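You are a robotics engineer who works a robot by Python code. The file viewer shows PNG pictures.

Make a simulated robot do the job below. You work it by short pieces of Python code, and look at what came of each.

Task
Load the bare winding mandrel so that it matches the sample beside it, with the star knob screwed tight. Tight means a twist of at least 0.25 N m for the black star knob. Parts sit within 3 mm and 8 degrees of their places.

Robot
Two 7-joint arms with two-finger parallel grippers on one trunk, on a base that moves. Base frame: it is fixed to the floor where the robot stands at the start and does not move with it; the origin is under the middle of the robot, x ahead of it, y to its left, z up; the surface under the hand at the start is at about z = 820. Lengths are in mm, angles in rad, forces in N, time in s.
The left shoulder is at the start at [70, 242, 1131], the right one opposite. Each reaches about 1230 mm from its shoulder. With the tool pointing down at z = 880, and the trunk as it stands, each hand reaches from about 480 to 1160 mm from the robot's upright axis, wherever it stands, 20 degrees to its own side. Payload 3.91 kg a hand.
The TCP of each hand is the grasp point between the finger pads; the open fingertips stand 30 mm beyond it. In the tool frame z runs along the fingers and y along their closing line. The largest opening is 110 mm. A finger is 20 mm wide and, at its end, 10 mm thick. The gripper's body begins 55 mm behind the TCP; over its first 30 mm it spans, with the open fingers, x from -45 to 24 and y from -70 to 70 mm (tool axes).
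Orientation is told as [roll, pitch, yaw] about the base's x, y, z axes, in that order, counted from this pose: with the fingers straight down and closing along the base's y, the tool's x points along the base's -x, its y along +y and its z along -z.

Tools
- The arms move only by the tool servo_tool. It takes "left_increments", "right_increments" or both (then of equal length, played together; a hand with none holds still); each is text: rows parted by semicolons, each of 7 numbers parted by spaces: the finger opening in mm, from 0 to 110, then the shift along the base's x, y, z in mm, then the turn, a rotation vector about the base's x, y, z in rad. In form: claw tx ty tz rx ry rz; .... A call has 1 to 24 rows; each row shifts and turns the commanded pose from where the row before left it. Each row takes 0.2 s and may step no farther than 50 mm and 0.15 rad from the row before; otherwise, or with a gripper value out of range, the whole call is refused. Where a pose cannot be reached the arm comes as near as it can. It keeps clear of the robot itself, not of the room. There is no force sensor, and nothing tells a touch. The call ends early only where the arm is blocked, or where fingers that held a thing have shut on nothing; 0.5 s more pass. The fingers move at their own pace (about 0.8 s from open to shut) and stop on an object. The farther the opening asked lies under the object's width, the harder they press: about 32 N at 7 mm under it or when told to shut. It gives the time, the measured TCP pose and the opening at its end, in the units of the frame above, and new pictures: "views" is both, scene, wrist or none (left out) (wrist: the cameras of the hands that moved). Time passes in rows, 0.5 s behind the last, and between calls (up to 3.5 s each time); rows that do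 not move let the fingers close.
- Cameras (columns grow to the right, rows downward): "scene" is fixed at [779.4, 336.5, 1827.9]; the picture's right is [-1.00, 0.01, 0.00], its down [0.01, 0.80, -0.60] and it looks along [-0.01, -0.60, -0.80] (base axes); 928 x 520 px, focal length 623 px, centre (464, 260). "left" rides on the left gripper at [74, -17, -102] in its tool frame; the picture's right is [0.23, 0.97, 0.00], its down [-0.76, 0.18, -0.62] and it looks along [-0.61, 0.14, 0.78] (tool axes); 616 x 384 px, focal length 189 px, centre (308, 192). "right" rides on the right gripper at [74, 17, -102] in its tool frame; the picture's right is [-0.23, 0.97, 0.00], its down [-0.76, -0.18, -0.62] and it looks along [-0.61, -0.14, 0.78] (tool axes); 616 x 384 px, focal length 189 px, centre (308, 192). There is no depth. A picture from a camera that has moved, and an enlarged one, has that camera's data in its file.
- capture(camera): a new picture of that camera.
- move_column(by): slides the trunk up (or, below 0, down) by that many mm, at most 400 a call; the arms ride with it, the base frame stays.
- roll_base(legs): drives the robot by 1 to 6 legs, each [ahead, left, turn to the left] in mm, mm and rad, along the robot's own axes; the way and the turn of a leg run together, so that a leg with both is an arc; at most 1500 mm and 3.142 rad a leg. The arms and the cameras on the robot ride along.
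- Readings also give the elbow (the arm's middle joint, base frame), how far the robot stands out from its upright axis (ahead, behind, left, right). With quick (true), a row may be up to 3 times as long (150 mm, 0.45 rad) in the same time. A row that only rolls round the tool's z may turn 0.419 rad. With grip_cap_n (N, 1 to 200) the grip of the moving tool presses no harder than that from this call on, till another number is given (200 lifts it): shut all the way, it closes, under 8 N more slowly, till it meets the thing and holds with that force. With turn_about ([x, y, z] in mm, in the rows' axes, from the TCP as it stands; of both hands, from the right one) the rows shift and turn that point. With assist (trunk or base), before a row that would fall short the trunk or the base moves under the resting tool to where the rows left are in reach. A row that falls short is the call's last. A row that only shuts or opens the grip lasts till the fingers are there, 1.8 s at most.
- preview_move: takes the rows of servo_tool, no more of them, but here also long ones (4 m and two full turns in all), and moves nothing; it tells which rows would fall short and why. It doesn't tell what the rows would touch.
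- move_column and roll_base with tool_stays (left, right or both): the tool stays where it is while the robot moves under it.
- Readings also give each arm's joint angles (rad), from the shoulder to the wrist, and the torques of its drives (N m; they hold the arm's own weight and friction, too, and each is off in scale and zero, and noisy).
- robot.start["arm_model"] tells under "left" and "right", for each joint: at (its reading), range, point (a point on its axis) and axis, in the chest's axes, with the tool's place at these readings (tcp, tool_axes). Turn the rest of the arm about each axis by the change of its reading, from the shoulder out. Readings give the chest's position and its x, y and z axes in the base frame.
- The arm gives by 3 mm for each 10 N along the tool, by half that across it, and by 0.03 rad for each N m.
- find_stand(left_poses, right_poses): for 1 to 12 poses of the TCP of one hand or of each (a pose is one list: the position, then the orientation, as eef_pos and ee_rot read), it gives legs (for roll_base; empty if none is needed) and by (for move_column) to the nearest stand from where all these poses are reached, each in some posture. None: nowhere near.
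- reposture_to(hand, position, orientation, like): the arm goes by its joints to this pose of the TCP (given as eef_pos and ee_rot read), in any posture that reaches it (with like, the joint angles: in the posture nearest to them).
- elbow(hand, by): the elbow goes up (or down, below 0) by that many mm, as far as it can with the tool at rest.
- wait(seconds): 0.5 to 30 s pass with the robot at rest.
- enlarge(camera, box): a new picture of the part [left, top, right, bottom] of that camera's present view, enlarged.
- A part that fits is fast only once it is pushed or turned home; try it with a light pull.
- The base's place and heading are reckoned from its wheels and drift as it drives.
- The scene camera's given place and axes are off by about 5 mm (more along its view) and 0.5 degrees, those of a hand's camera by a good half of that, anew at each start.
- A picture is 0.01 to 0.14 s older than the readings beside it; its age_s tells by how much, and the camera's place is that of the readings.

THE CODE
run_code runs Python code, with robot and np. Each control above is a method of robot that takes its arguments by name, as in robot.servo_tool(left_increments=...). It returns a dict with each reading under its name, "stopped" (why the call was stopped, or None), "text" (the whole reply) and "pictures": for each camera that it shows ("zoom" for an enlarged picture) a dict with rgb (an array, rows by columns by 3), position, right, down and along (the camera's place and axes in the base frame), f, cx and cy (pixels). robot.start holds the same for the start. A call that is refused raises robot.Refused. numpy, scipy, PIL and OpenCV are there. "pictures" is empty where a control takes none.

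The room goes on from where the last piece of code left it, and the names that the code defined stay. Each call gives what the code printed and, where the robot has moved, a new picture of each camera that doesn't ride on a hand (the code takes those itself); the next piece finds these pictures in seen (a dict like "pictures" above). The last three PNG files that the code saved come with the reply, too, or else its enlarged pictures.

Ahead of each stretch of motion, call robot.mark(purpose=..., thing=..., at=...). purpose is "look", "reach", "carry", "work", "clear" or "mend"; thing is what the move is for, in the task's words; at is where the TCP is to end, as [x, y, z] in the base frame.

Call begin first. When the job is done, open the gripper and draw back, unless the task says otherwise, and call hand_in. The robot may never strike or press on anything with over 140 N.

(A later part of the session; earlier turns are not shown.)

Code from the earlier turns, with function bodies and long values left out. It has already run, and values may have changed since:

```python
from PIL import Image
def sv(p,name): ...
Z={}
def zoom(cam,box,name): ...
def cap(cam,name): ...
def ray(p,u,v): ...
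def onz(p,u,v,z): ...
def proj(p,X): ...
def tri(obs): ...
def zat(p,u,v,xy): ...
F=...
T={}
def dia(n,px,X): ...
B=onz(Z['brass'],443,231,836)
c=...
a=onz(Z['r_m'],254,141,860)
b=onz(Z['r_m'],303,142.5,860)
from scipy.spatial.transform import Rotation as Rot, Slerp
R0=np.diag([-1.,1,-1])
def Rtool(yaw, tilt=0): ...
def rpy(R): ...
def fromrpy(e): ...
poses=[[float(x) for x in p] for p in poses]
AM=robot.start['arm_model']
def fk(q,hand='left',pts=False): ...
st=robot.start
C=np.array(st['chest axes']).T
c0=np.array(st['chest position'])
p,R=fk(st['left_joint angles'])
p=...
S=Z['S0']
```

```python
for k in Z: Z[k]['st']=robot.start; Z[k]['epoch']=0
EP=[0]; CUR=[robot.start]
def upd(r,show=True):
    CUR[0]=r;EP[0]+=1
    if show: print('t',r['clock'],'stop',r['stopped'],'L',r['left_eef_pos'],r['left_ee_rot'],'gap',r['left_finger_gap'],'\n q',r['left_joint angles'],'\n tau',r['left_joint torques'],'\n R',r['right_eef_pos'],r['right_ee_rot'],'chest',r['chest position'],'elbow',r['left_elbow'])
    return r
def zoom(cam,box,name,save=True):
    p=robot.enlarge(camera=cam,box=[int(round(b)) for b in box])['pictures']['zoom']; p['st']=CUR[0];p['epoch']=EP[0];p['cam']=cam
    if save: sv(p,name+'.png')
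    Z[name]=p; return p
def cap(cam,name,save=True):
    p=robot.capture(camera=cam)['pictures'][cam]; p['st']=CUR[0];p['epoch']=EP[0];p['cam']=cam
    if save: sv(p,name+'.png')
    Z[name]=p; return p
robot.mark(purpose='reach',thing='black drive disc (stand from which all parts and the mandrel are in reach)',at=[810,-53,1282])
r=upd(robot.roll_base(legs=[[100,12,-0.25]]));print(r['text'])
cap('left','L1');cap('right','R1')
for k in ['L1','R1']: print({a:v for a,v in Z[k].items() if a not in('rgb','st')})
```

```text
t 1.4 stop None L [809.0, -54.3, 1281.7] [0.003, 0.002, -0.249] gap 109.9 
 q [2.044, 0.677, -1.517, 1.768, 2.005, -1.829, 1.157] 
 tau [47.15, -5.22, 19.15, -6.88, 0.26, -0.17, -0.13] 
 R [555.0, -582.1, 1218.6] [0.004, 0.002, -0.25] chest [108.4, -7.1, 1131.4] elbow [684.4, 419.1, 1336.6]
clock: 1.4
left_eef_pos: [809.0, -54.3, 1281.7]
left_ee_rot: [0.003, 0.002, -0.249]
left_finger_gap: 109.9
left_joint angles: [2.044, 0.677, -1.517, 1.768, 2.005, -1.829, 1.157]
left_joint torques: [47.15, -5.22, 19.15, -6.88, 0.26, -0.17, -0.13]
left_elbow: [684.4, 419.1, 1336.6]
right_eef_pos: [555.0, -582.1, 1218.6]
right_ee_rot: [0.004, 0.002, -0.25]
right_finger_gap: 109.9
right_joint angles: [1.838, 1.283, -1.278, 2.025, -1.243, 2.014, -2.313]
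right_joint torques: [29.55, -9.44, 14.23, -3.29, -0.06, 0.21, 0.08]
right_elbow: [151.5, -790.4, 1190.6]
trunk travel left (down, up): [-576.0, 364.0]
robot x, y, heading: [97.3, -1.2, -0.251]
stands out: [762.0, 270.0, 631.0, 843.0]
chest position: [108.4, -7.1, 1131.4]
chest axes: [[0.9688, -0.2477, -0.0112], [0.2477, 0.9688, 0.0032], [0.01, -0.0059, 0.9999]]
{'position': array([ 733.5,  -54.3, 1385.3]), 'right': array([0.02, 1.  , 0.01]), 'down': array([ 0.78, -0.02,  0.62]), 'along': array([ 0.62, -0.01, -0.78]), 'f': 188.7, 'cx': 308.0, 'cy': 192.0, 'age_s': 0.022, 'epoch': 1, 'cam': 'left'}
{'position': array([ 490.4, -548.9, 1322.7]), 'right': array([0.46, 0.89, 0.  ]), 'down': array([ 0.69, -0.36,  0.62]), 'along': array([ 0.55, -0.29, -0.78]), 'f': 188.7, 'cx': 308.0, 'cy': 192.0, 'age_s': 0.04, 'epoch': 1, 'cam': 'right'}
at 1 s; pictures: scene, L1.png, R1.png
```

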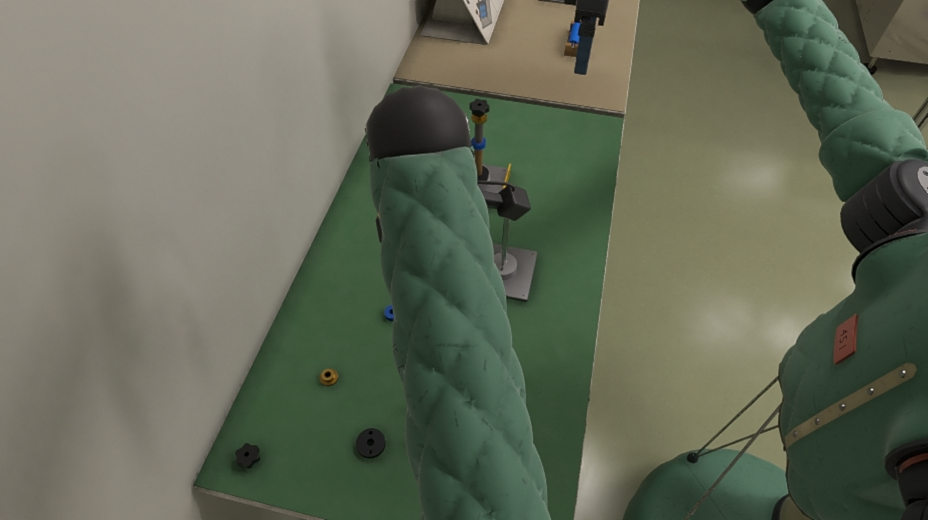

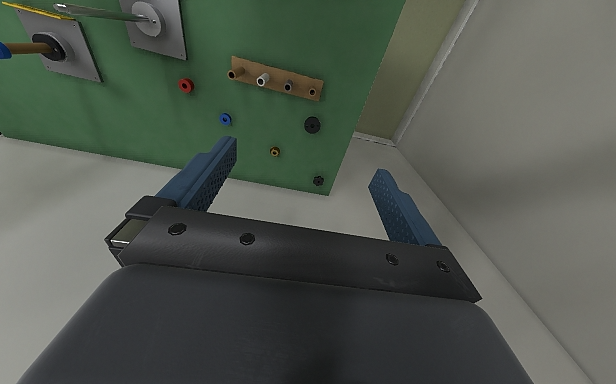

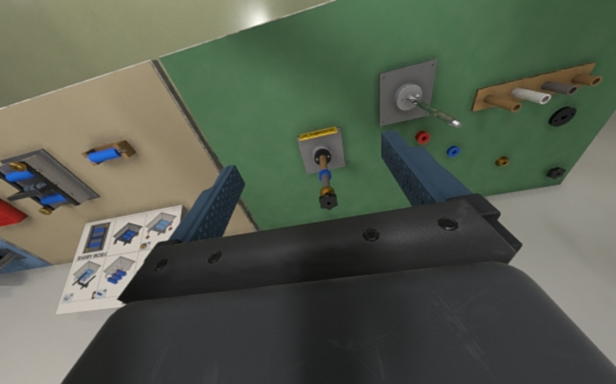

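```python
import cv2
from scipy.ndimage import map_coordinates, gaussian_filter
from scipy.optimize import least_squares, minimize
def circ(c,r,n=72,a0=0,a1=2*np.pi):
    a=np.linspace(a0,a1,n,endpoint=False); return np.array(c,float)+r*np.stack([np.cos(a),np.sin(a),0*a],1)
def prep(p,s=1.0):
    key='g%.1f'%s
    if key not in p:
        im=np.sqrt(p['rgb'].astype(np.float32)+4); p[key]=cv2.GaussianBlur(im,(0,0),s)
    return p[key]
def samp(im,uv):
    sh=uv.shape[:-1];uv=uv.reshape(-1,2)
    return np.stack([map_coordinates(im[:,:,c],[uv[:,1]-.5,uv[:,0]-.5],order=1,mode='nearest') for c in range(3)],-1).reshape(sh+(3,))
def fitc(p,c,radii,search=30,pr=None,free_scale=True):
    pr=pr or (lambda X:proj(p,X))
    c2=pr(np.array(c,float));P=[];N=[]
    for r in radii:
        q=pr(circ(c,r,48));t=np.roll(q,-1,0)-np.roll(q,1,0);n=np.stack([t[:,1],-t[:,0]],1);n/=np.linalg.norm(n,axis=1)[:,None];P.append(q-c2);N.append(n)
    P=np.concatenate(P);N=np.concatenate(N)
    def sc(im,d,s=1,w=1.0):
        q=c2+d[...,None,:]+P*s
        g=np.linalg.norm(samp(im,q+N*w)-samp(im,q-N*w),axis=-1); return np.sqrt(g).mean(-1)
    g=np.arange(-search,search+.1,1.5);D=np.stack(np.meshgrid(g,g),-1).reshape(-1,2)
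    d=D[np.argmax(sc(prep(p,1.2),D,1,1.5))]
    im=prep(p,0.8)
    x0=np.r_[d,0];o=minimize(lambda x:-sc(im,x[:2],1+(x[2]/50 if free_scale else 0)),x0,method='Nelder-Mead',options=dict(initial_simplex=np.vstack([x0,x0+np.eye(3)*.7]),xatol=.02,fatol=1e-5))
    s=1+(o.x[2]/50 if free_scale else 0)
    return c2+o.x[:2],s,-o.fun,c2+o.x[:2]+P*s
def tile(p,pts,label,size=230):
    lo=pts.min(0);hi=pts.max(0);c=(lo+hi)/2;h=max(hi-lo)*.65+8;k=size/(2*h)
    M=np.array([[k,0,size/2-k*(c[0]-.5)],[0,k,size/2-k*(c[1]-.5)]])
    im=cv2.warpAffine((255*(p['rgb']/255.)**.6).astype(np.uint8),M,(size,size),flags=cv2.INTER_CUBIC)
    for q in pts[::2]:
        u=(q-c)*k+size/2; cv2.circle(im,(int(u[0]*16),int(u[1]*16)),8,(255,0,255),-1,cv2.LINE_AA,4)
    cv2.putText(im,label,(2,12),0,.42,(255,255,0),1);return im
def sheet(ts,name,w=6):
    ts=list(ts)
    while len(ts)%w: ts.append(np.zeros_like(ts[0]))
    Image.fromarray(np.vstack([np.hstack(ts[i:i+w]) for i in range(0,len(ts),w)])).save(name)
RAD={'red':[15,6.3],'blue':[15,6.3],'disc':[24,6.3],'brass':[11,6.3],'brownL':[9,6.3],'white':[9,6.3],'grey':[9,6.3],'brownS':[9,6.3],'knob':[4.3],'hub':[26.5],'sknob':[4.3]}
W={k:T[k].copy() for k in T};W['brass']=np.array([1008,-164,837.]);W['hub']=np.array([689.7,-388,854.])
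OBS=[] # (view, feature, normalised x,y)
VIEW={}
def addobs(view,feat,p,uv):
    OBS[:]=[o for o in OBS if not(o[0]==view and o[1]==feat)]
    OBS.append((view,feat,(uv[0]-p['cx'])/p['f'],(uv[1]-p['cy'])/p['f']));VIEW.setdefault(view,p)
def zoomat(cam,full,X,name,w=103,pr=None,save=False):
    uv=(pr or (lambda X:proj(full,X)))(np.array(X,float));H,Wd=full['rgb'].shape[:2];h=w*H/Wd
    if not(2<uv[0]<Wd-2 and 2<uv[1]<H-2) or (np.array(X)-full['position'])@full['along']<0: return None
    l=np.clip(uv[0]-w/2,0,Wd-w);t=np.clip(uv[1]-h/2,0,H-h)
    return zoom(cam,[l,t,l+w,t+h],name,save)
ts=[]
for view,cam in [('L1','left'),('R1','right')]:
    for k in RAD:
        p=zoomat(cam,Z[view],W[k],view+k)
        if p is None: continue
        uv,s,sco,pts=fitc(p,W[k],RAD[k],36);addobs(view,k,p,uv);ts.append(tile(p,pts,'%s %s %.3f %.2f'%(view,k,s,sco)))
sheet(ts,'sheet1.png')
ts=[]
for view,lst in [('S',[('red','rings'),('blue','rings'),('disc','disc'),('brass','brass'),('brownL','tubes1'),('white','tubes1'),('grey','tubes2'),('brownS','tubes2'),('knob','knob'),('hub','m_bot'),('sknob','s_top')]),('L0',[('red','l_m'),('blue','l_t'),('brownL','l_t'),('white','l_t'),('grey','l_t'),('brownS','l_t'),('knob','l_k'),('disc','l_k')]),('R0',[('red','r_m'),('blue','r_m'),('hub','r_m'),('white','r_t'),('grey','r_t'),('brownS','r_t'),('disc','r_t'),('sknob','r_s')])]:
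    for k,n in lst:
        p=Z[n];uv,s,sco,pts=fitc(p,W[k],RAD[k],39);addobs(view,k,p,uv);ts.append(tile(p,pts,'%s %s %.3f %.2f'%(view,k,s,sco)))
sheet(ts,'sheet2.png')
a=zoomat('left',Z['L1'],W['tip'],'L1tip',60);b=zoomat('right',Z['R1'],W['tip'],'R1tip',60)
Image.fromarray(np.vstack([np.hstack([a['rgb'],b['rgb']]),np.hstack([Z['L1hub']['rgb'],Z['R1hub']['rgb']])])).save('tips.png')
```

```text
at 1 s; pictures: sheet1.png, sheet2.png, tips.png
```

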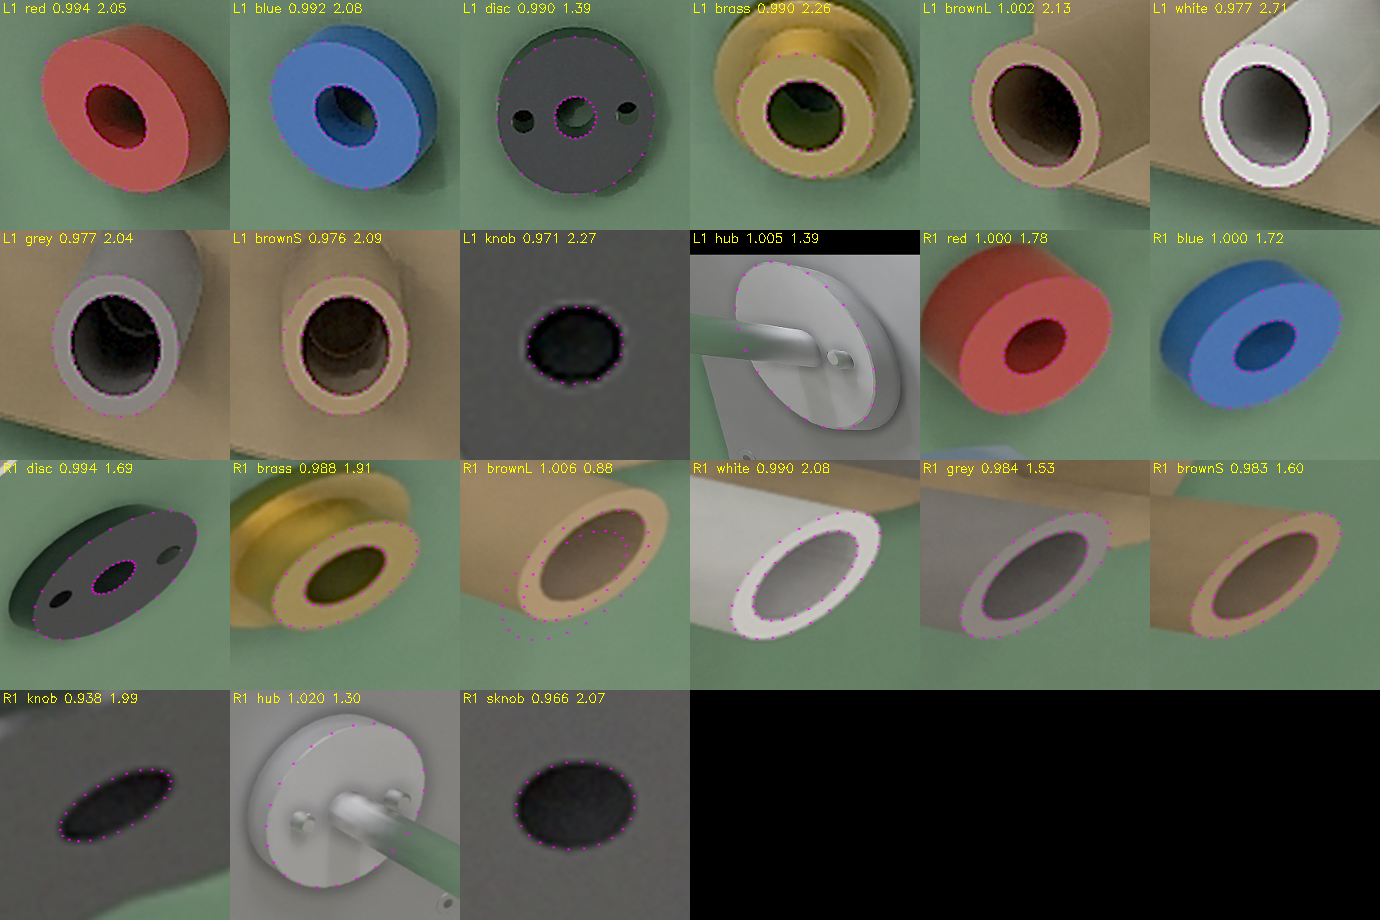

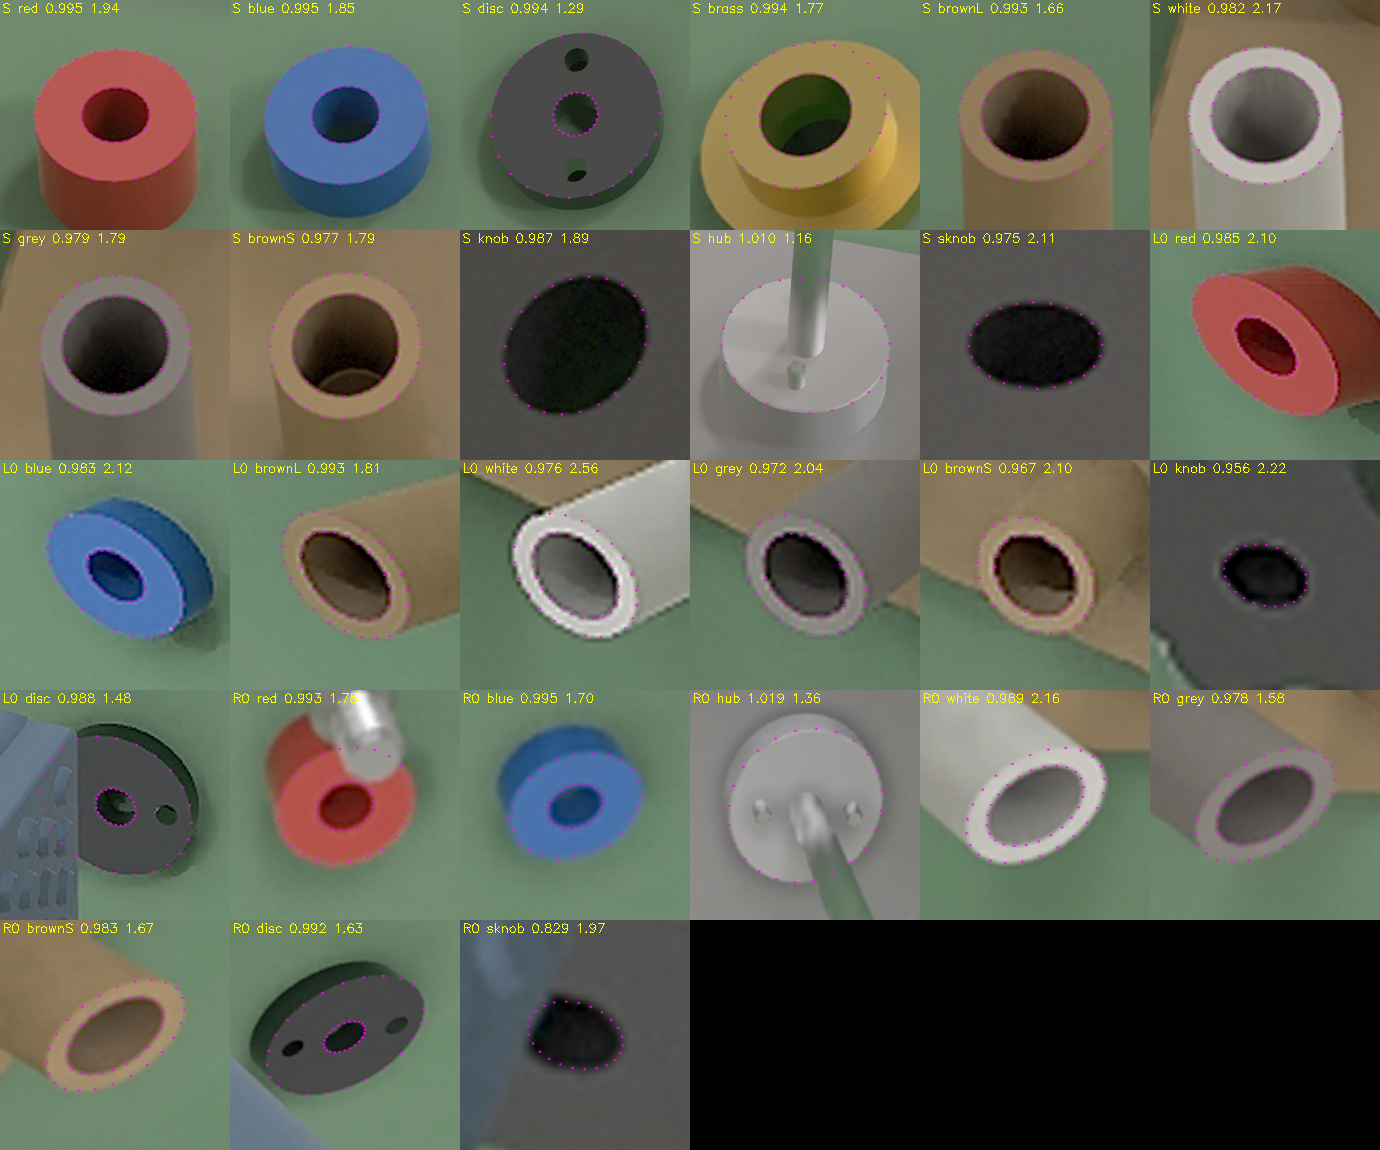

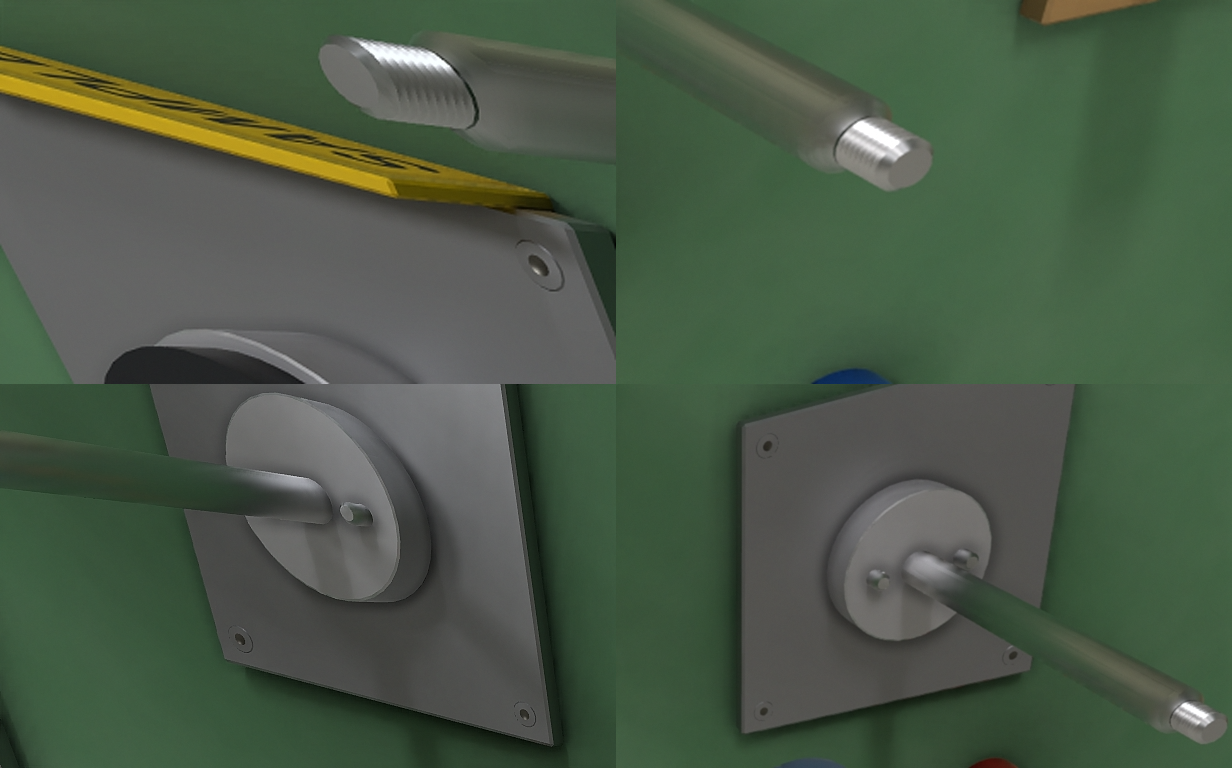

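```python
OBS[:]=[o for o in OBS if (o[0],o[1]) not in [('R0','sknob')]]
p=Z['R1brownL'];uv,s,sco,pts=fitc(p,W['brownL'],RAD['brownL'],60);print(s,sco);addobs('R1','brownL',p,uv)
def fit_near(p,X,radii,uv0,search=4,fs=True):
    off=np.array(uv0)-proj(p,X); return fitc(p,X,radii,search,pr=lambda Y:proj(p,Y)+off,free_scale=fs)
ts=[]
for view,n,k,uv0,rad in [('L1','L1tip','tip',(347,76),[3]),('R1','R1tip','tip',(295,168),[3]),('S','m_top','tip',(494,89),[3]),('R0','r_m','tip',(330,270),[3]),
  ('L1','L1hub','h1',(240,255),[1.7,4]),('L1','L1hub','h2',(524,330),[1.7,4]),('R1','R1hub','h1',(147.5,327),[1.7,4]),('R1','R1hub','h2',(397,271),[1.7,4]),('R1','R1hub','h3',(151.5,62),[1.7,4]),
  ('L1','L1tip','sh4',(539,265),[1.7,4]),('S','m_top','sh4',(384,114),[1.7,4]),('S','m_bot','h1',(274,129),[1.7,4]),('S','m_bot','h2',(177,476),[1.7,4]),('S','m_bot','h3',(703,208),[1.7,4]),('L0','l_m','h1',(197,93),[1.7,4]),('L0','l_m','h2',(410,196),[1.7,4])]:
    p=Z[n];uv,s,sco,pts=fit_near(p,W[k],rad,uv0,1.5);addobs(view,k,p,uv);ts.append(tile(p,pts,'%s %s %.3f %.2f'%(view,k,s,sco)))
for k in ['h1','h2','h3','sh4']:
    for n,u,v in F[k]:
        if n.startswith('r_'): addobs('R0',k,Z[n],(u,v))
sheet(ts,'sheet1.png')
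a=zoom('left',[190,125,260,169],'fA',False);b=zoom('left',[350,160,420,204],'fB',False)
im=[]
for p,sg in[(a,-1),(b,1)]:
    Rc=np.array([p['right'],p['down'],p['along']]);Rt=fromrpy(CUR[0]['left_ee_rot']);print(np.round(Rc@Rt,4).tolist())
    x=(255*(p['rgb']/255.)**.6).astype(np.uint8).copy()
    for X in [(10,55*sg,30),(-10,55*sg,30),(10,55*sg,0),(-10,55*sg,0),(10,65*sg,30)]:
        uv=proj(p,p['position']+Rt@(np.array(X)-[74,-17,-102]));cv2.circle(x,(int(uv[0]),int(uv[1])),2,(255,0,255),-1)
    im.append(x)
Image.fromarray(np.hstack(im)).save('fing.png')
```

```text
1.021166854412655 1.679646372795105
[[0.2258, 0.9742, -0.002], [-0.7619, 0.1753, -0.6236], [-0.6071, 0.1423, 0.7817]]
[[0.2258, 0.9742, -0.002], [-0.7619, 0.1753, -0.6236], [-0.6071, 0.1423, 0.7817]]
at 1 s; pictures: sheet1.png, fing.png
```

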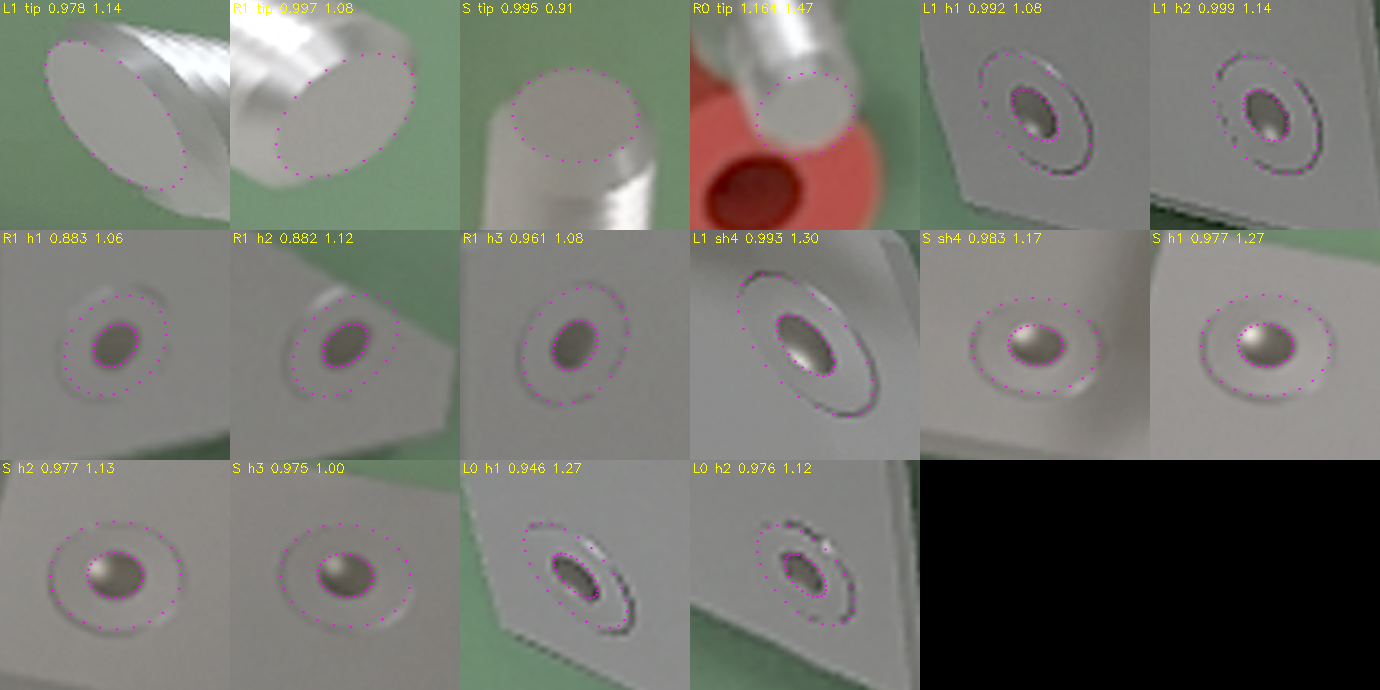

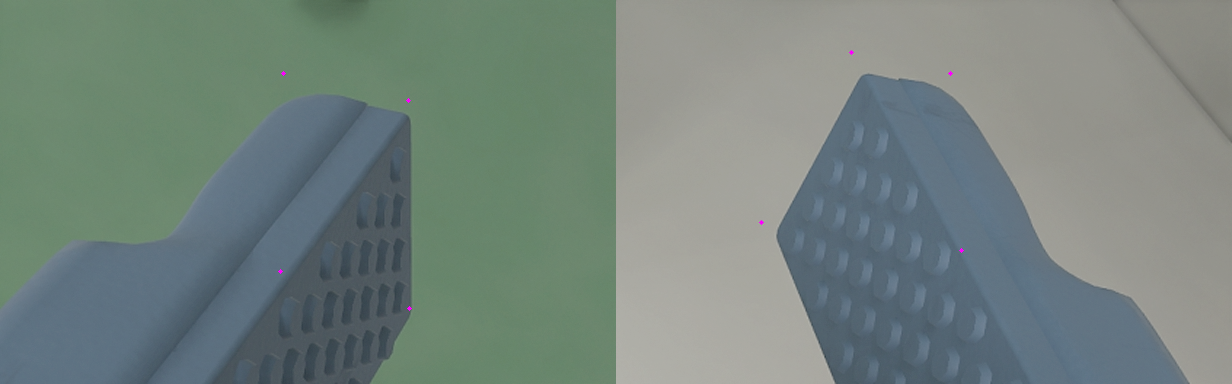

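```python
def orth(M):
    u,s,v=np.linalg.svd(M);return u@v
def camR(p): return orth(np.array([p['right'],p['down'],p['along']]).T)
def E(v): return Rot.from_rotvec(v).as_matrix()
HE0={'left':(np.array([74,-17,-102.]),fromrpy(Z['L0']['st']['left_ee_rot']).T@camR(Z['L0'])),'right':(np.array([74,17,-102.]),fromrpy(Z['R0']['st']['right_ee_rot']).T@camR(Z['R0']))}
FING=[((10,-55.7,30),'fA',(410,112)),((-10,-55.7,30),'fA',(410,316)),((10,55.7,30),'fB',(247,72)),((-10,55.7,30),'fB',(160,236))]
def vhand(v): return {'L':'left','R':'right','S':'scene'}[v[0]]
CAL={}
def BA(show=True):
    views=sorted({o[0] for o in OBS});feats=sorted({o[1] for o in OBS})
    vi={v:i for i,v in enumerate(views)};fi={f:i for i,f in enumerate(feats)};nv=len(views);nf=len(feats)
    P0=np.array([VIEW[v]['position'] for v in views]);RR0=np.array([camR(VIEW[v]) for v in views])
    ov=np.array([vi[o[0]] for o in OBS]);of=np.array([fi[o[1]] for o in OBS]);oxy=np.array([o[2:] for o in OBS])
    def un(x):
        c=x[:6*nv].reshape(nv,6);X=x[6*nv:6*nv+3*nf].reshape(nf,3);e=x[6*nv+3*nf:]
        he={'left':(HE0['left'][0]+e[:3],E(e[3:6]/1000)@HE0['left'][1]),'right':(HE0['right'][0]+e[6:9],E(e[9:12]/1000)@HE0['right'][1])}
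        return P0+c[:,:3],E(c[:,3:]/1000)@RR0,X,he,e
    def res(x,det=False):
        P,R,X,he,e=un(x);d=np.einsum('nij,ni->nj',R[ov],X[of]-P[ov]);r=(d[:,:2]/d[:,2:]-oxy)*d[:,2:]
        out=[(r/(0.04+d[:,2:]*1.2e-4)).ravel(),e[:3]/2,e[3:6]/4,e[6:9]/2,e[9:12]/4,e[12:14]/5,e[14:15]/8];dv={}
        for v in views:
            i=vi[v];h=vhand(v);p=VIEW[v];Pi,Ri=P[i],R[i]
            if p['epoch']==0 or h=='scene':
                D=E([0,0,e[14]/1000]);Pi=D@Pi+[e[12],e[13],0];Ri=D@Ri
            if h=='scene': a,b=Pi-P0[i],Rot.from_matrix(Ri@RR0[i].T).as_rotvec()*1000;out+=[a/5,b/7];dv[v]=(a,b)
            else:
                Rt=Ri@he[h][1].T;Pt=Pi-Rt@he[h][0]
                a,b=Pt-p['st'][h+'_eef_pos'],Rot.from_matrix(Rt@fromrpy(p['st'][h+'_ee_rot']).T).as_rotvec()*1000
                Rg=RR0[i]@HE0[h][1].T;a2,b2=Pt-(P0[i]-Rg@HE0[h][0]),Rot.from_matrix(Rt@Rg.T).as_rotvec()*1000
                out+=[a/1.0,b/2,a2/1.5,b2/3];dv[v]=(a,b,a2,b2)
        for Xf,n,uv in FING:
            p=Z[n];d=he['left'][1].T@(np.array(Xf)-he['left'][0]);out.append((d[:2]-d[2]*(np.array(uv)-[p['cx'],p['cy']])/p['f'])/0.4)
        out.append((X[fi['tip'],:2]-X[fi['hub'],:2])/0.1)
        zt=820+e[15]
        out.append(np.array([(X[fi[k],2]-zt-h)/s for k,h,s in[('disc',12,.2),('blue',12,.2),('red',20,.5),('brass',14,.5),('knob',22,1)]]+[e[15]/3]))
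        out.append(np.array([X[fi[k],2]-X[fi['h1'],2] for k in['h2','h3','sh4']])/0.1)
        if det: return r,dv
        return np.concatenate(out)
    x0=np.r_[np.zeros(6*nv),np.array([W[f] for f in feats]).ravel(),np.zeros(16)]
    o=least_squares(res,x0);o=least_squares(res,o.x,loss='soft_l1',f_scale=2)
    P,R,X,he,e=un(o.x);r,dv=res(o.x,True);sd=np.sqrt(np.diag(np.linalg.inv(o.jac.T@o.jac)))
    for f in feats: W[f]=X[fi[f]]
    for v in views: CAL[v]=(P[vi[v]],R[vi[v]])
    CAL['he']=he;CAL['zt']=820+e[15]
    if show:
        print('rms mm',np.sqrt((r**2).mean()),'e',e,'sd',sd[-16:])
        print('big',[(OBS[i][:2],r[i].round(2).tolist()) for i in range(len(OBS)) if np.linalg.norm(r[i])>.35])
        for v in views: print(v,*dv[v])
        for f in feats: print(f,W[f],sd[6*nv+3*fi[f]:][:3])
BA()
def withpose(p,PR):
    q=dict(p);q['position']=PR[0];q['right'],q['down'],q['along']=PR[1].T;return q
p=withpose(Z['disc'],CAL['S']);a=onz(p,470,168,W['disc'][2]);b=onz(p,468,347,W['disc'][2]);print(np.degrees(np.arctan2(*(b-a)[1::-1])))
p=withpose(Z['L1disc'],CAL['L1']);hs=[onz(p,*fitc(p,X,[3.4],3)[0],W['disc'][2]) for X in(a,b)];print(np.degrees(np.arctan2(*(hs[1]-hs[0])[1::-1])),np.linalg.norm(hs[1]-hs[0]),[fitc(p,X,[3.4],3)[1] for X in(a,b)])
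p=withpose(Z['r_pins'],CAL['R0']);a=onz(p,208,232,W['hub'][2]+10);b=onz(p,394,235,W['hub'][2]+10);print(np.degrees(np.arctan2(*(b-a)[1::-1])),(a+b)/2,np.degrees(np.arctan2(*(W['h2']-W['h1'])[1::-1])))
```

```text
rms mm 0.08285003758595695 e [ 1.35 -0.82  0.6   1.35 -2.6   1.39 -3.03  0.32  2.34  2.29 -1.2   2.99  1.27 -0.33  2.14 -0.68] sd [0.35 0.35 0.48 1.31 1.32 2.16 1.48 1.64 1.04 1.35 1.4  2.33 1.06 1.4  1.47 1.81]
big []
L0 [ 0.12 -0.36  0.68] [-0.43 -1.17  0.24] [ 0.12  0.64 -1.16] [-0.43 -1.17  0.24]
L1 [-0.42 -0.34  0.81] [ 0.83  0.65 -1.86] [-0.65  1.28 -0.65] [0.   0.17 1.98]
R0 [ 0.37  0.25 -1.61] [-1.23 -1.76  0.01] [-1.31 -0.38  0.25] [-1.23 -1.76  0.01]
R1 [ 1.44 -0.59  1.06] [ 0.61  2.38 -1.12] [-1.    0.85 -0.7 ] [ 2.39 -0.48  0.7 ]
S [-1.36  0.11 -1.23] [ 4.6  -2.05 -2.07]
blue [ 902.21 -293.45  831.7 ] [1.11 1.08 1.82]
brass [1008.82 -164.33  833.81] [1.26 1.02 1.82]
brownL [ 784.92 -217.5   909.88] [0.91 0.89 1.58]
brownS [829.9  -43.11 867.94] [0.93 0.83 1.72]
disc [925.86 -42.71 829.95] [1.1  0.9  1.84]
grey [ 814.9  -101.24  886.92] [0.9  0.81 1.65]
h1 [ 725.83 -451.12  829.89] [1.19 1.38 1.82]
h2 [ 751.35 -352.37  829.86] [1.05 1.14 1.82]
h3 [ 626.84 -425.64  829.91] [1.2  1.34 1.82]
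hub [ 689.01 -389.    848.77] [1.1  1.23 1.76]
knob [1121.35  -22.46  841.  ] [1.57 1.16 1.83]
red [ 813.96 -367.53  839.65] [1.09 1.19 1.79]
sh4 [ 694.32 -564.89  829.84] [1.4  1.69 1.83]
sknob [ 730.95 -627.26 1044.02] [1.5  1.83 1.29]
tip [ 689.02 -389.11 1031.23] [1.09 1.21 1.27]
white [ 799.91 -159.35  899.88] [0.89 0.83 1.61]
93.45514129499055
93.41654585322783 32.01034605727407 [np.float64(0.9944104156504372), np.float64(0.9617578889483654)]
75.63448244769654 [ 688.98 -388.99  858.77] 75.51237881830957
at 1 s; pictures: none, as the robot has not moved
```

```python
import types
def rebind(f,old,new):
    def rc(c):
        return c.replace(co_consts=tuple(rc(k) if isinstance(k,types.CodeType) else (new if k==old else k) for k in c.co_consts))
    f.__code__=rc(f.__code__)
rebind(BA,(('disc',12,.2),('blue',12,.2),('red',20,.5),('brass',14,.5),('knob',22,1)),(('disc',10,.15),('blue',12,.15),('red',20,.2),('brass',14,.2),('knob',21,.5),('h1',10,.3)))
BA(False);print(CAL['zt'],{k:W[k] for k in['disc','tip','hub','brownL','grey','knob','sknob']})
CMD={'p':np.array([808.6,-54.6,1282.5]),'R':fromrpy([0.002,0.002,-0.251]),'g':110.}
from scipy.ndimage import gaussian_filter1d
def plan(wps,v=42,w=0.13,blend=12,start=None,nmin=2,ease=0.3):
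    # wps: (position, rotation or None, opening or None); gives poses of rows along a smooth path
    s=start or CMD;P=[s['p']];Rs=[s['R']];G=[s['g']]
    for p,R,g in wps:
        P.append(np.array(p,float));Rs.append(Rs[-1] if R is None else R);G.append(G[-1] if g is None else g)
    L=[max(np.linalg.norm(P[i+1]-P[i]),Rot.from_matrix(Rs[i+1]@Rs[i].T).magnitude()*v/w,1e-3) for i in range(len(P)-1)]
    S=np.r_[0,np.cumsum(L)];u=np.linspace(0,S[-1],600)
    D=np.stack([np.interp(u,S,np.array(P)[:,i]) for i in range(3)],1)
    if len(P)>2 and blend:
        ext=np.vstack([2*D[0]-D[:0:-1],D,2*D[-1]-D[-2::-1]]);D=gaussian_filter1d(ext,blend/(u[1]),axis=0)[599:1199]
    n=nmin
    while True:
        k=np.minimum(np.minimum(np.arange(n)+1,n-np.arange(n))*ease,1)
        if S[-1]*k.max()/k.sum()<=v and S[-1]/k.sum()<=v*1.3: break
        n+=1
    ss=np.minimum(np.cumsum(k)/k.sum()*S[-1],S[-1]);sl=Slerp(S,Rot.from_matrix(Rs))
    return [(np.array([np.interp(x,u,D[:,i]) for i in range(3)]),sl(x).as_matrix(),float(np.interp(x,S,G))) for x in ss]
def rows(ps):
    p,R=CMD['p'],CMD['R'];out=[]
    for q,Q,g in ps:
        out.append('%.2f %.3f %.3f %.3f %.5f %.5f %.5f'%(g,*(q-p),*Rot.from_matrix(Q@R.T).as_rotvec()));p,R=q,Q
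    return '; '.join(out)
LOG=[]
def go(ps,show=True,**kw):
    assert len(ps)<=24,len(ps)
    r=robot.servo_tool(left_increments=rows(ps),**kw);upd(r,show)
    CMD['p'],CMD['R'],CMD['g']=ps[-1]
    dp=np.array(r['left_eef_pos'])-CMD['p'];dr=Rot.from_matrix(fromrpy(r['left_ee_rot'])@CMD['R'].T).as_rotvec()*1000
    LOG.append((dict(CMD),r));print(' cmd',CMD['p'],'read-cmd',dp,dr,'rows',len(ps))
    if r['stopped']: print(r['text'])
    return r
def boxpts(x,y,z,d=4):
    return np.stack(np.meshgrid(*[np.linspace(a,b,int(abs(b-a)/d)+2) for a,b in(x,y,z)]),-1).reshape(-1,3)
BODY=np.vstack([boxpts((-24,24),(-70,70),(-75,-55)),boxpts((-46,26),(-35,35),(-115,-68)),boxpts((-26,26),(-62,62),(-110,-70)),boxpts((-36,36),(-36,36),(-150,-110)),boxpts((64,102),(-36,-2),(-132,-94)),boxpts((-50,50),(-50,50),(-240,-150),8)])
def gpts(g): return np.vstack([BODY]+[boxpts((-10,10),(s*g/2,s*(g/2+10)),(0,30),2.5) for s in(1,-1)]+[boxpts((-11,11),(s*g/2,s*(g/2+17)),(-55,0),3) for s in(1,-1)])
OBST={k:(W[k].copy(),r) for k,r in dict(red=15,blue=15,brass=16,brownL=9,white=9,grey=9,brownS=9,knob=20,tip=6,hub=27,sknob=20,disc=24).items()}
def clear(ps,skip=()):
    m={}
    for p,R,g in ps:
        X=gpts(g)@R.T+p;m['table']=min(m.get('table',1e9),X[:,2].min()-CAL['zt'])
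        for k,(c,r) in OBST.items():
            if k in skip: continue
            a=np.linalg.norm(X[:,:2]-c[:2],axis=1)-r;b=X[:,2]-c[2]
            d=np.where((a<0)&(b<0),np.maximum(a,b),np.hypot(np.maximum(a,0),np.maximum(b,0))).min();m[k]=min(m.get(k,1e9),d)
    return {k:round(float(v),1) for k,v in m.items() if v<50}
TILT=38;GP=np.array([10,0,30.])
Rd=Rtool(-48,TILT);pd=np.r_[W['disc'][:2],CAL['zt']+1.5]-Rd@GP
Rm=Rtool(-48-17.85,TILT);pm=np.r_[W['tip'][:2],CAL['zt']+31.5]-Rm@GP
print(pd,clear([(pd,Rd,70)]),pm,clear([(pm,Rm,62)]))
ps=plan([(pd+[-25,28,130],Rd,70),(pd+[-8,9,42],Rd,70)],v=45)
print(len(ps),clear(ps),robot.preview_move(left_increments=rows(ps))['text'])
print(robot.preview_move(left_increments=rows([(pd,Rd,70),(pd+[0,0,200],Rd,70),(pm+[0,0,210],Rm,70),(pm,Rm,70),(pm+[0,0,220],Rtool(-40),70),(W['knob']+[0,0,15],Rtool(-20),70)]))['text'])
```

```text
819.3544117510978 {'disc': array([926.15, -42.82, 829.3 ]), 'tip': array([ 689.03, -389.39, 1031.1 ]), 'hub': array([ 689.04, -389.35,  848.48]), 'brownL': array([ 785.01, -217.74,  909.54]), 'grey': array([ 815.04, -101.4 ,  886.45]), 'knob': array([1121.84,  -22.56,  840.39]), 'sknob': array([ 730.98, -627.67, 1044.04])}
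[919.06 -34.95 850.65] {'table': 1.5, 'grey': 44.9, 'brownS': 11.8, 'disc': 11.0} [ 684.7  -379.73  880.65] {'table': 31.5, 'tip': 10.2, 'hub': 4.6}
12 {'table': 43.5, 'brownS': 34.5, 'disc': 36.0} every row is in reach
every row is in reach
at 1 s; pictures: scene
```

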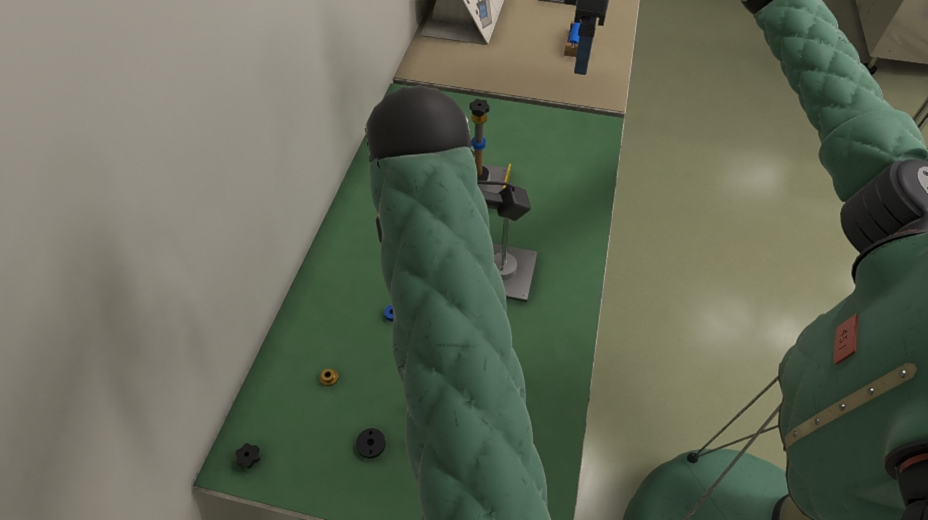

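```python
def fl(p): return [round(float(x),1) for x in p]
robot.mark(purpose='reach',thing='black drive disc',at=fl(pd))
ps=plan([(pd+[-25,28,120],Rd,68),(pd+[-4,4,28],Rd,68)],v=45)
r=go(ps)
def est(p):
    h=p['cam']
    if h=='scene': return CAL['S']
    s=p['st'];Rg=camR(p)@HE0[h][1].T;Pg=p['position']-Rg@HE0[h][0]
    Rt=orth(.6*fromrpy(s[h+'_ee_rot'])+.4*Rg);Pt=.6*np.array(s[h+'_eef_pos'])+.4*Pg
    return Pt+Rt@CAL['he'][h][0],Rt@CAL['he'][h][1]
RAD.update(tip=[3.0],hub=[26.8],knob=[4.2],sknob=[4.2],**{k:[1.65,3.95] for k in['h1','h2','h3','sh4']})
for k in RAD:
    if RAD[k][-1]==6.3: RAD[k][-1]=6.25
def survey(view,cam,feats,search=18):
    full=cap(cam,view);PR=est(full);ts=[];out={}
    for k in feats:
        p=zoomat(cam,withpose(full,PR),W[k],view+k)
        if p is None: continue
        uv,s,sco,pts=fitc(withpose(p,PR),W[k],RAD[k],search);out[k]=(p,uv);ts.append(tile(p,pts,'%s %s %.3f %.2f'%(view,k,s,sco)))
    return out,ts
oL,ts=survey('L2','left',['disc','blue','red','brass','grey','brownS','hub','h1','h2','white'])
sheet(ts,'sheet1.png',5)
zoom('scene',[310,380,465,480],'sz.png'[:-4])
```

```text
t 4.8 stop None L [912.3, -28.0, 880.5] [-0.002, -0.661, -0.835] gap 67.9 
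 q [1.491, 0.935, -1.656, 1.991, 1.084, -0.88, 0.637] 
 tau [42.89, -0.07, 20.35, 1.2, -0.04, 0.47, -0.24] 
 R [555.5, -581.9, 1220.8] [0.002, 0.0, -0.25] chest [106.1, -4.7, 1130.7] elbow [665.3, 530.1, 1099.6]
 cmd [915.06 -30.95 878.65] read-cmd [-2.76  2.95  1.85] [0.59 2.66 1.53] rows 12
at 5 s; pictures: scene, L2.png, sheet1.png, sz.png
```

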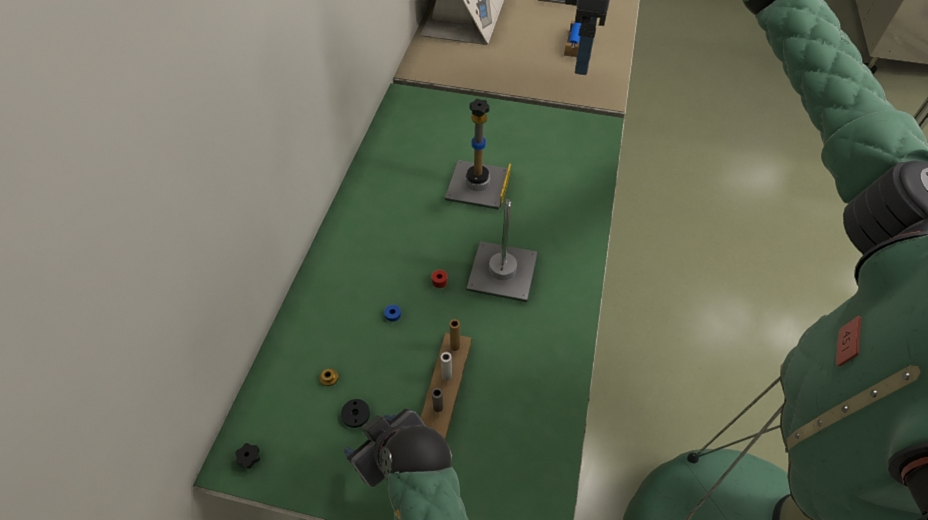

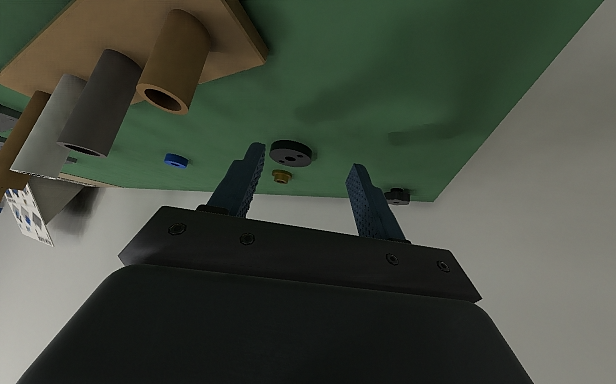

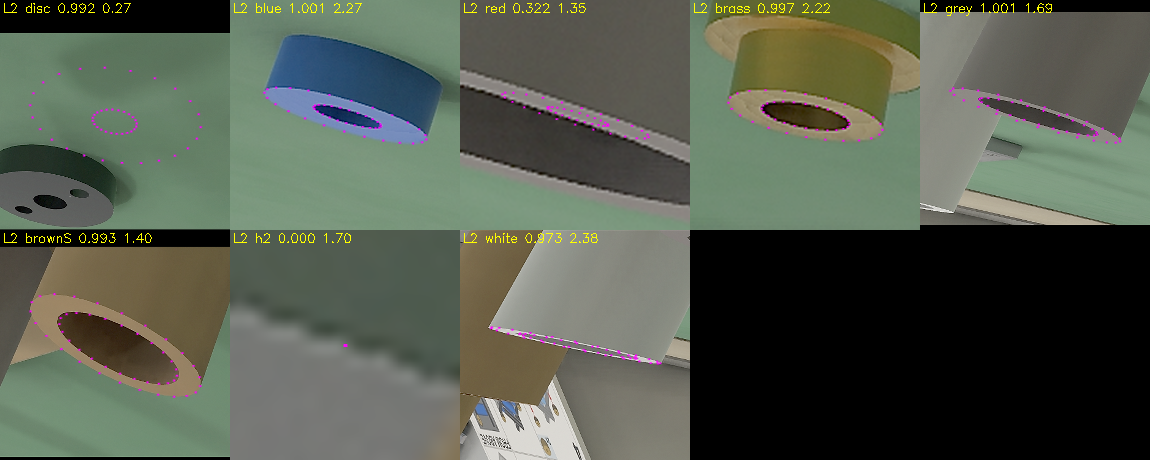

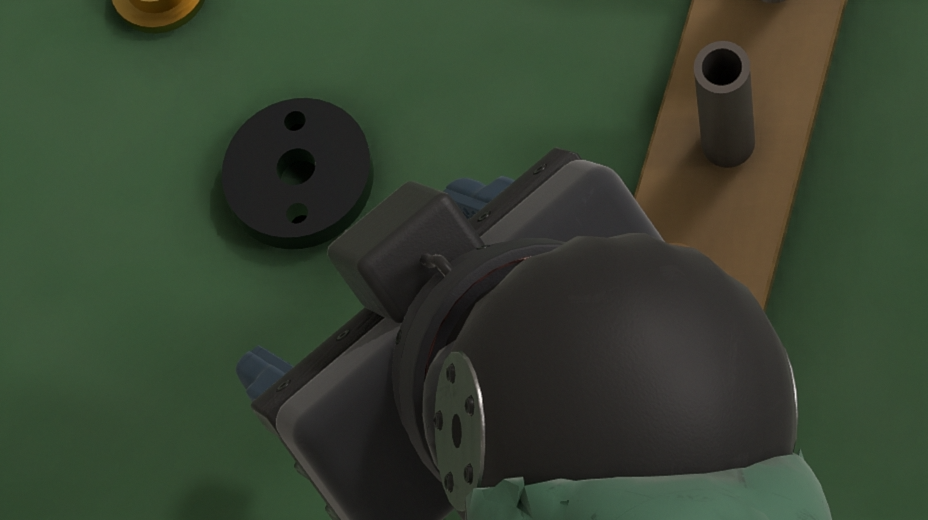

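```python
for k in['blue','brass','grey','brownS']: addobs('L2',k,*oL[k])
p=withpose(Z['sz'],CAL['S']);W['disc2']=onz(p,296,166,W['disc'][2]);RAD['disc2']=RAD['disc'];print(W['disc2'])
oS,t1=survey('S2','scene',['disc2','blue','red','brass','grey','knob','brownL','hub','tip'],6)
for k,(p,uv) in oS.items(): print(k,onz(withpose(p,CAL['S']),*uv,W[k][2])-W[k])
addobs('S','disc2',*oS['disc2'])
oL,t2=survey('L2','left',['disc2'],24);addobs('L2','disc2',*oL['disc2'])
oR,t3=survey('R2','right',['disc2','blue','red','brass','grey','hub','brownL','sknob'],18)
for k in oR: addobs('R2',k,*oR[k])
sheet(t1+t2+t3,'sheet1.png');BA()
p=withpose(Z['sz'],CAL['S']);hs=[onz(p,*fitc(p,onz(p,*u,W['disc2'][2]),[3.4],2)[0],W['disc2'][2]) for u in[(294.5,120),(297,213)]];print(np.degrees(np.arctan2(*(hs[1]-hs[0])[1::-1])),np.linalg.norm(hs[1]-hs[0]),(hs[0]+hs[1])/2)
print(CUR[0]['text'])
```

```text
[955.77 -95.9  829.3 ]
disc2 [-0.02  0.24  0.  ]
blue [-0.05  0.1   0.  ]
red [-0.04  0.01  0.  ]
brass [-0.03  0.05  0.  ]
grey [-0.02 -0.01  0.  ]
knob [-0.07 -0.02  0.  ]
brownL [0.01 0.04 0.  ]
hub [0.03 0.   0.  ]
tip [-0.06 -0.07  0.  ]
rms mm 0.07381032207084666 e [ 1.39 -0.79  0.61  1.56 -2.81  1.28 -2.69  0.41  2.38  2.51 -0.49  3.38  1.37 -0.11  2.11 -0.22] sd [0.33 0.33 0.46 1.13 1.1  1.82 1.29 1.22 0.88 1.1  1.21 1.99 0.9  1.2  1.27 0.87]
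big [(('R0', 'h1'), [-0.22, -0.28])]
L0 [-0.03 -0.4   0.62] [-0.64 -0.9  -0.11] [-0.03  0.6  -1.22] [-0.64 -0.9  -0.11]
L1 [-0.72 -0.66  0.8 ] [ 0.73  0.78 -2.23] [-0.95  0.96 -0.67] [-0.1   0.3   1.61]
L2 [ 0.05 -0.22  0.2 ] [-0.73  0.03 -0.1 ] [ 1.5   1.45 -0.34] [ 0.34 -0.36  2.83]
R0 [ 0.54  0.28 -1.4 ] [-1.65 -2.33  0.04] [-1.13 -0.35  0.46] [-1.65 -2.33  0.04]
R1 [ 1.44 -0.8   1.35] [-0.07  1.66 -1.08] [-1.01  0.64 -0.4 ] [ 1.71 -1.19  0.75]
R2 [ 0.04  0.02 -0.45] [ 1.09  2.89 -1.02] [-0.69  0.71 -0.18] [ 1.21 -2.13  1.88]
S [-1.49  0.29 -1.27] [ 4.26 -2.09 -2.36]
blue [ 901.83 -293.93  831.79] [0.79 0.78 0.88]
brass [1008.53 -164.85  833.78] [0.8  0.74 0.87]
brownL [ 784.57 -217.91  909.91] [0.7  0.68 0.78]
brownS [829.62 -43.57 867.81] [0.67 0.62 0.82]
disc [925.63 -43.18 829.73] [0.73 0.65 0.88]
disc2 [955.2  -96.01 829.76] [0.74 0.67 0.88]
grey [ 814.62 -101.68  886.83] [0.66 0.62 0.8 ]
h1 [ 725.43 -451.55  830.03] [0.97 0.97 0.89]
h2 [ 750.97 -352.8   829.98] [0.84 0.84 0.89]
h3 [ 626.46 -426.02  830.05] [0.99 0.99 0.89]
hub [ 688.63 -389.37  848.92] [0.9  0.9  0.86]
knob [1121.16  -22.99  840.8 ] [0.93 0.83 0.88]
red [ 813.58 -367.98  839.74] [0.85 0.85 0.87]
sh4 [ 693.88 -565.31  829.99] [1.15 1.16 0.9 ]
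sknob [ 730.48 -627.49 1044.33] [1.23 1.23 0.72]
tip [ 688.63 -389.41 1031.38] [0.89 0.89 0.68]
white [ 799.59 -159.78  899.85] [0.67 0.64 0.79]
96.20913018370999 32.02035971777484 [955.2  -95.99 829.76]
clock: 4.8
left_eef_pos: [912.3, -28.0, 880.5]
left_ee_rot: [-0.002, -0.661, -0.835]
left_finger_gap: 67.9
left_joint angles: [1.491, 0.935, -1.656, 1.991, 1.084, -0.88, 0.637]
left_joint torques: [42.89, -0.07, 20.35, 1.2, -0.04, 0.47, -0.24]
left_elbow: [665.3, 530.1, 1099.6]
right_eef_pos: [555.5, -581.9, 1220.8]
right_ee_rot: [0.002, 0.0, -0.25]
right_finger_gap: 109.9
right_joint angles: [1.834, 1.283, -1.279, 2.019, -1.246, 2.014, -2.32]
right_joint torques: [28.33, -8.59, 14.27, -3.72, -0.01, 0.12, 0.03]
right_elbow: [148.4, -789.6, 1188.3]
left joints allow a turn about the tool's z of: [4.189, -3.491]
trunk travel left (down, up): [-576.0, 364.0]
robot x, y, heading: [97.0, -1.2, -0.251]
stands out: [843.0, 270.0, 738.0, 840.0]
chest position: [106.1, -4.7, 1130.7]
chest axes: [[0.9689, -0.2475, -0.0081], [0.2475, 0.9689, 0.0012], [0.0075, -0.0032, 1.0]]
at 5 s; pictures: L2.png, R2.png, sheet1.png
```

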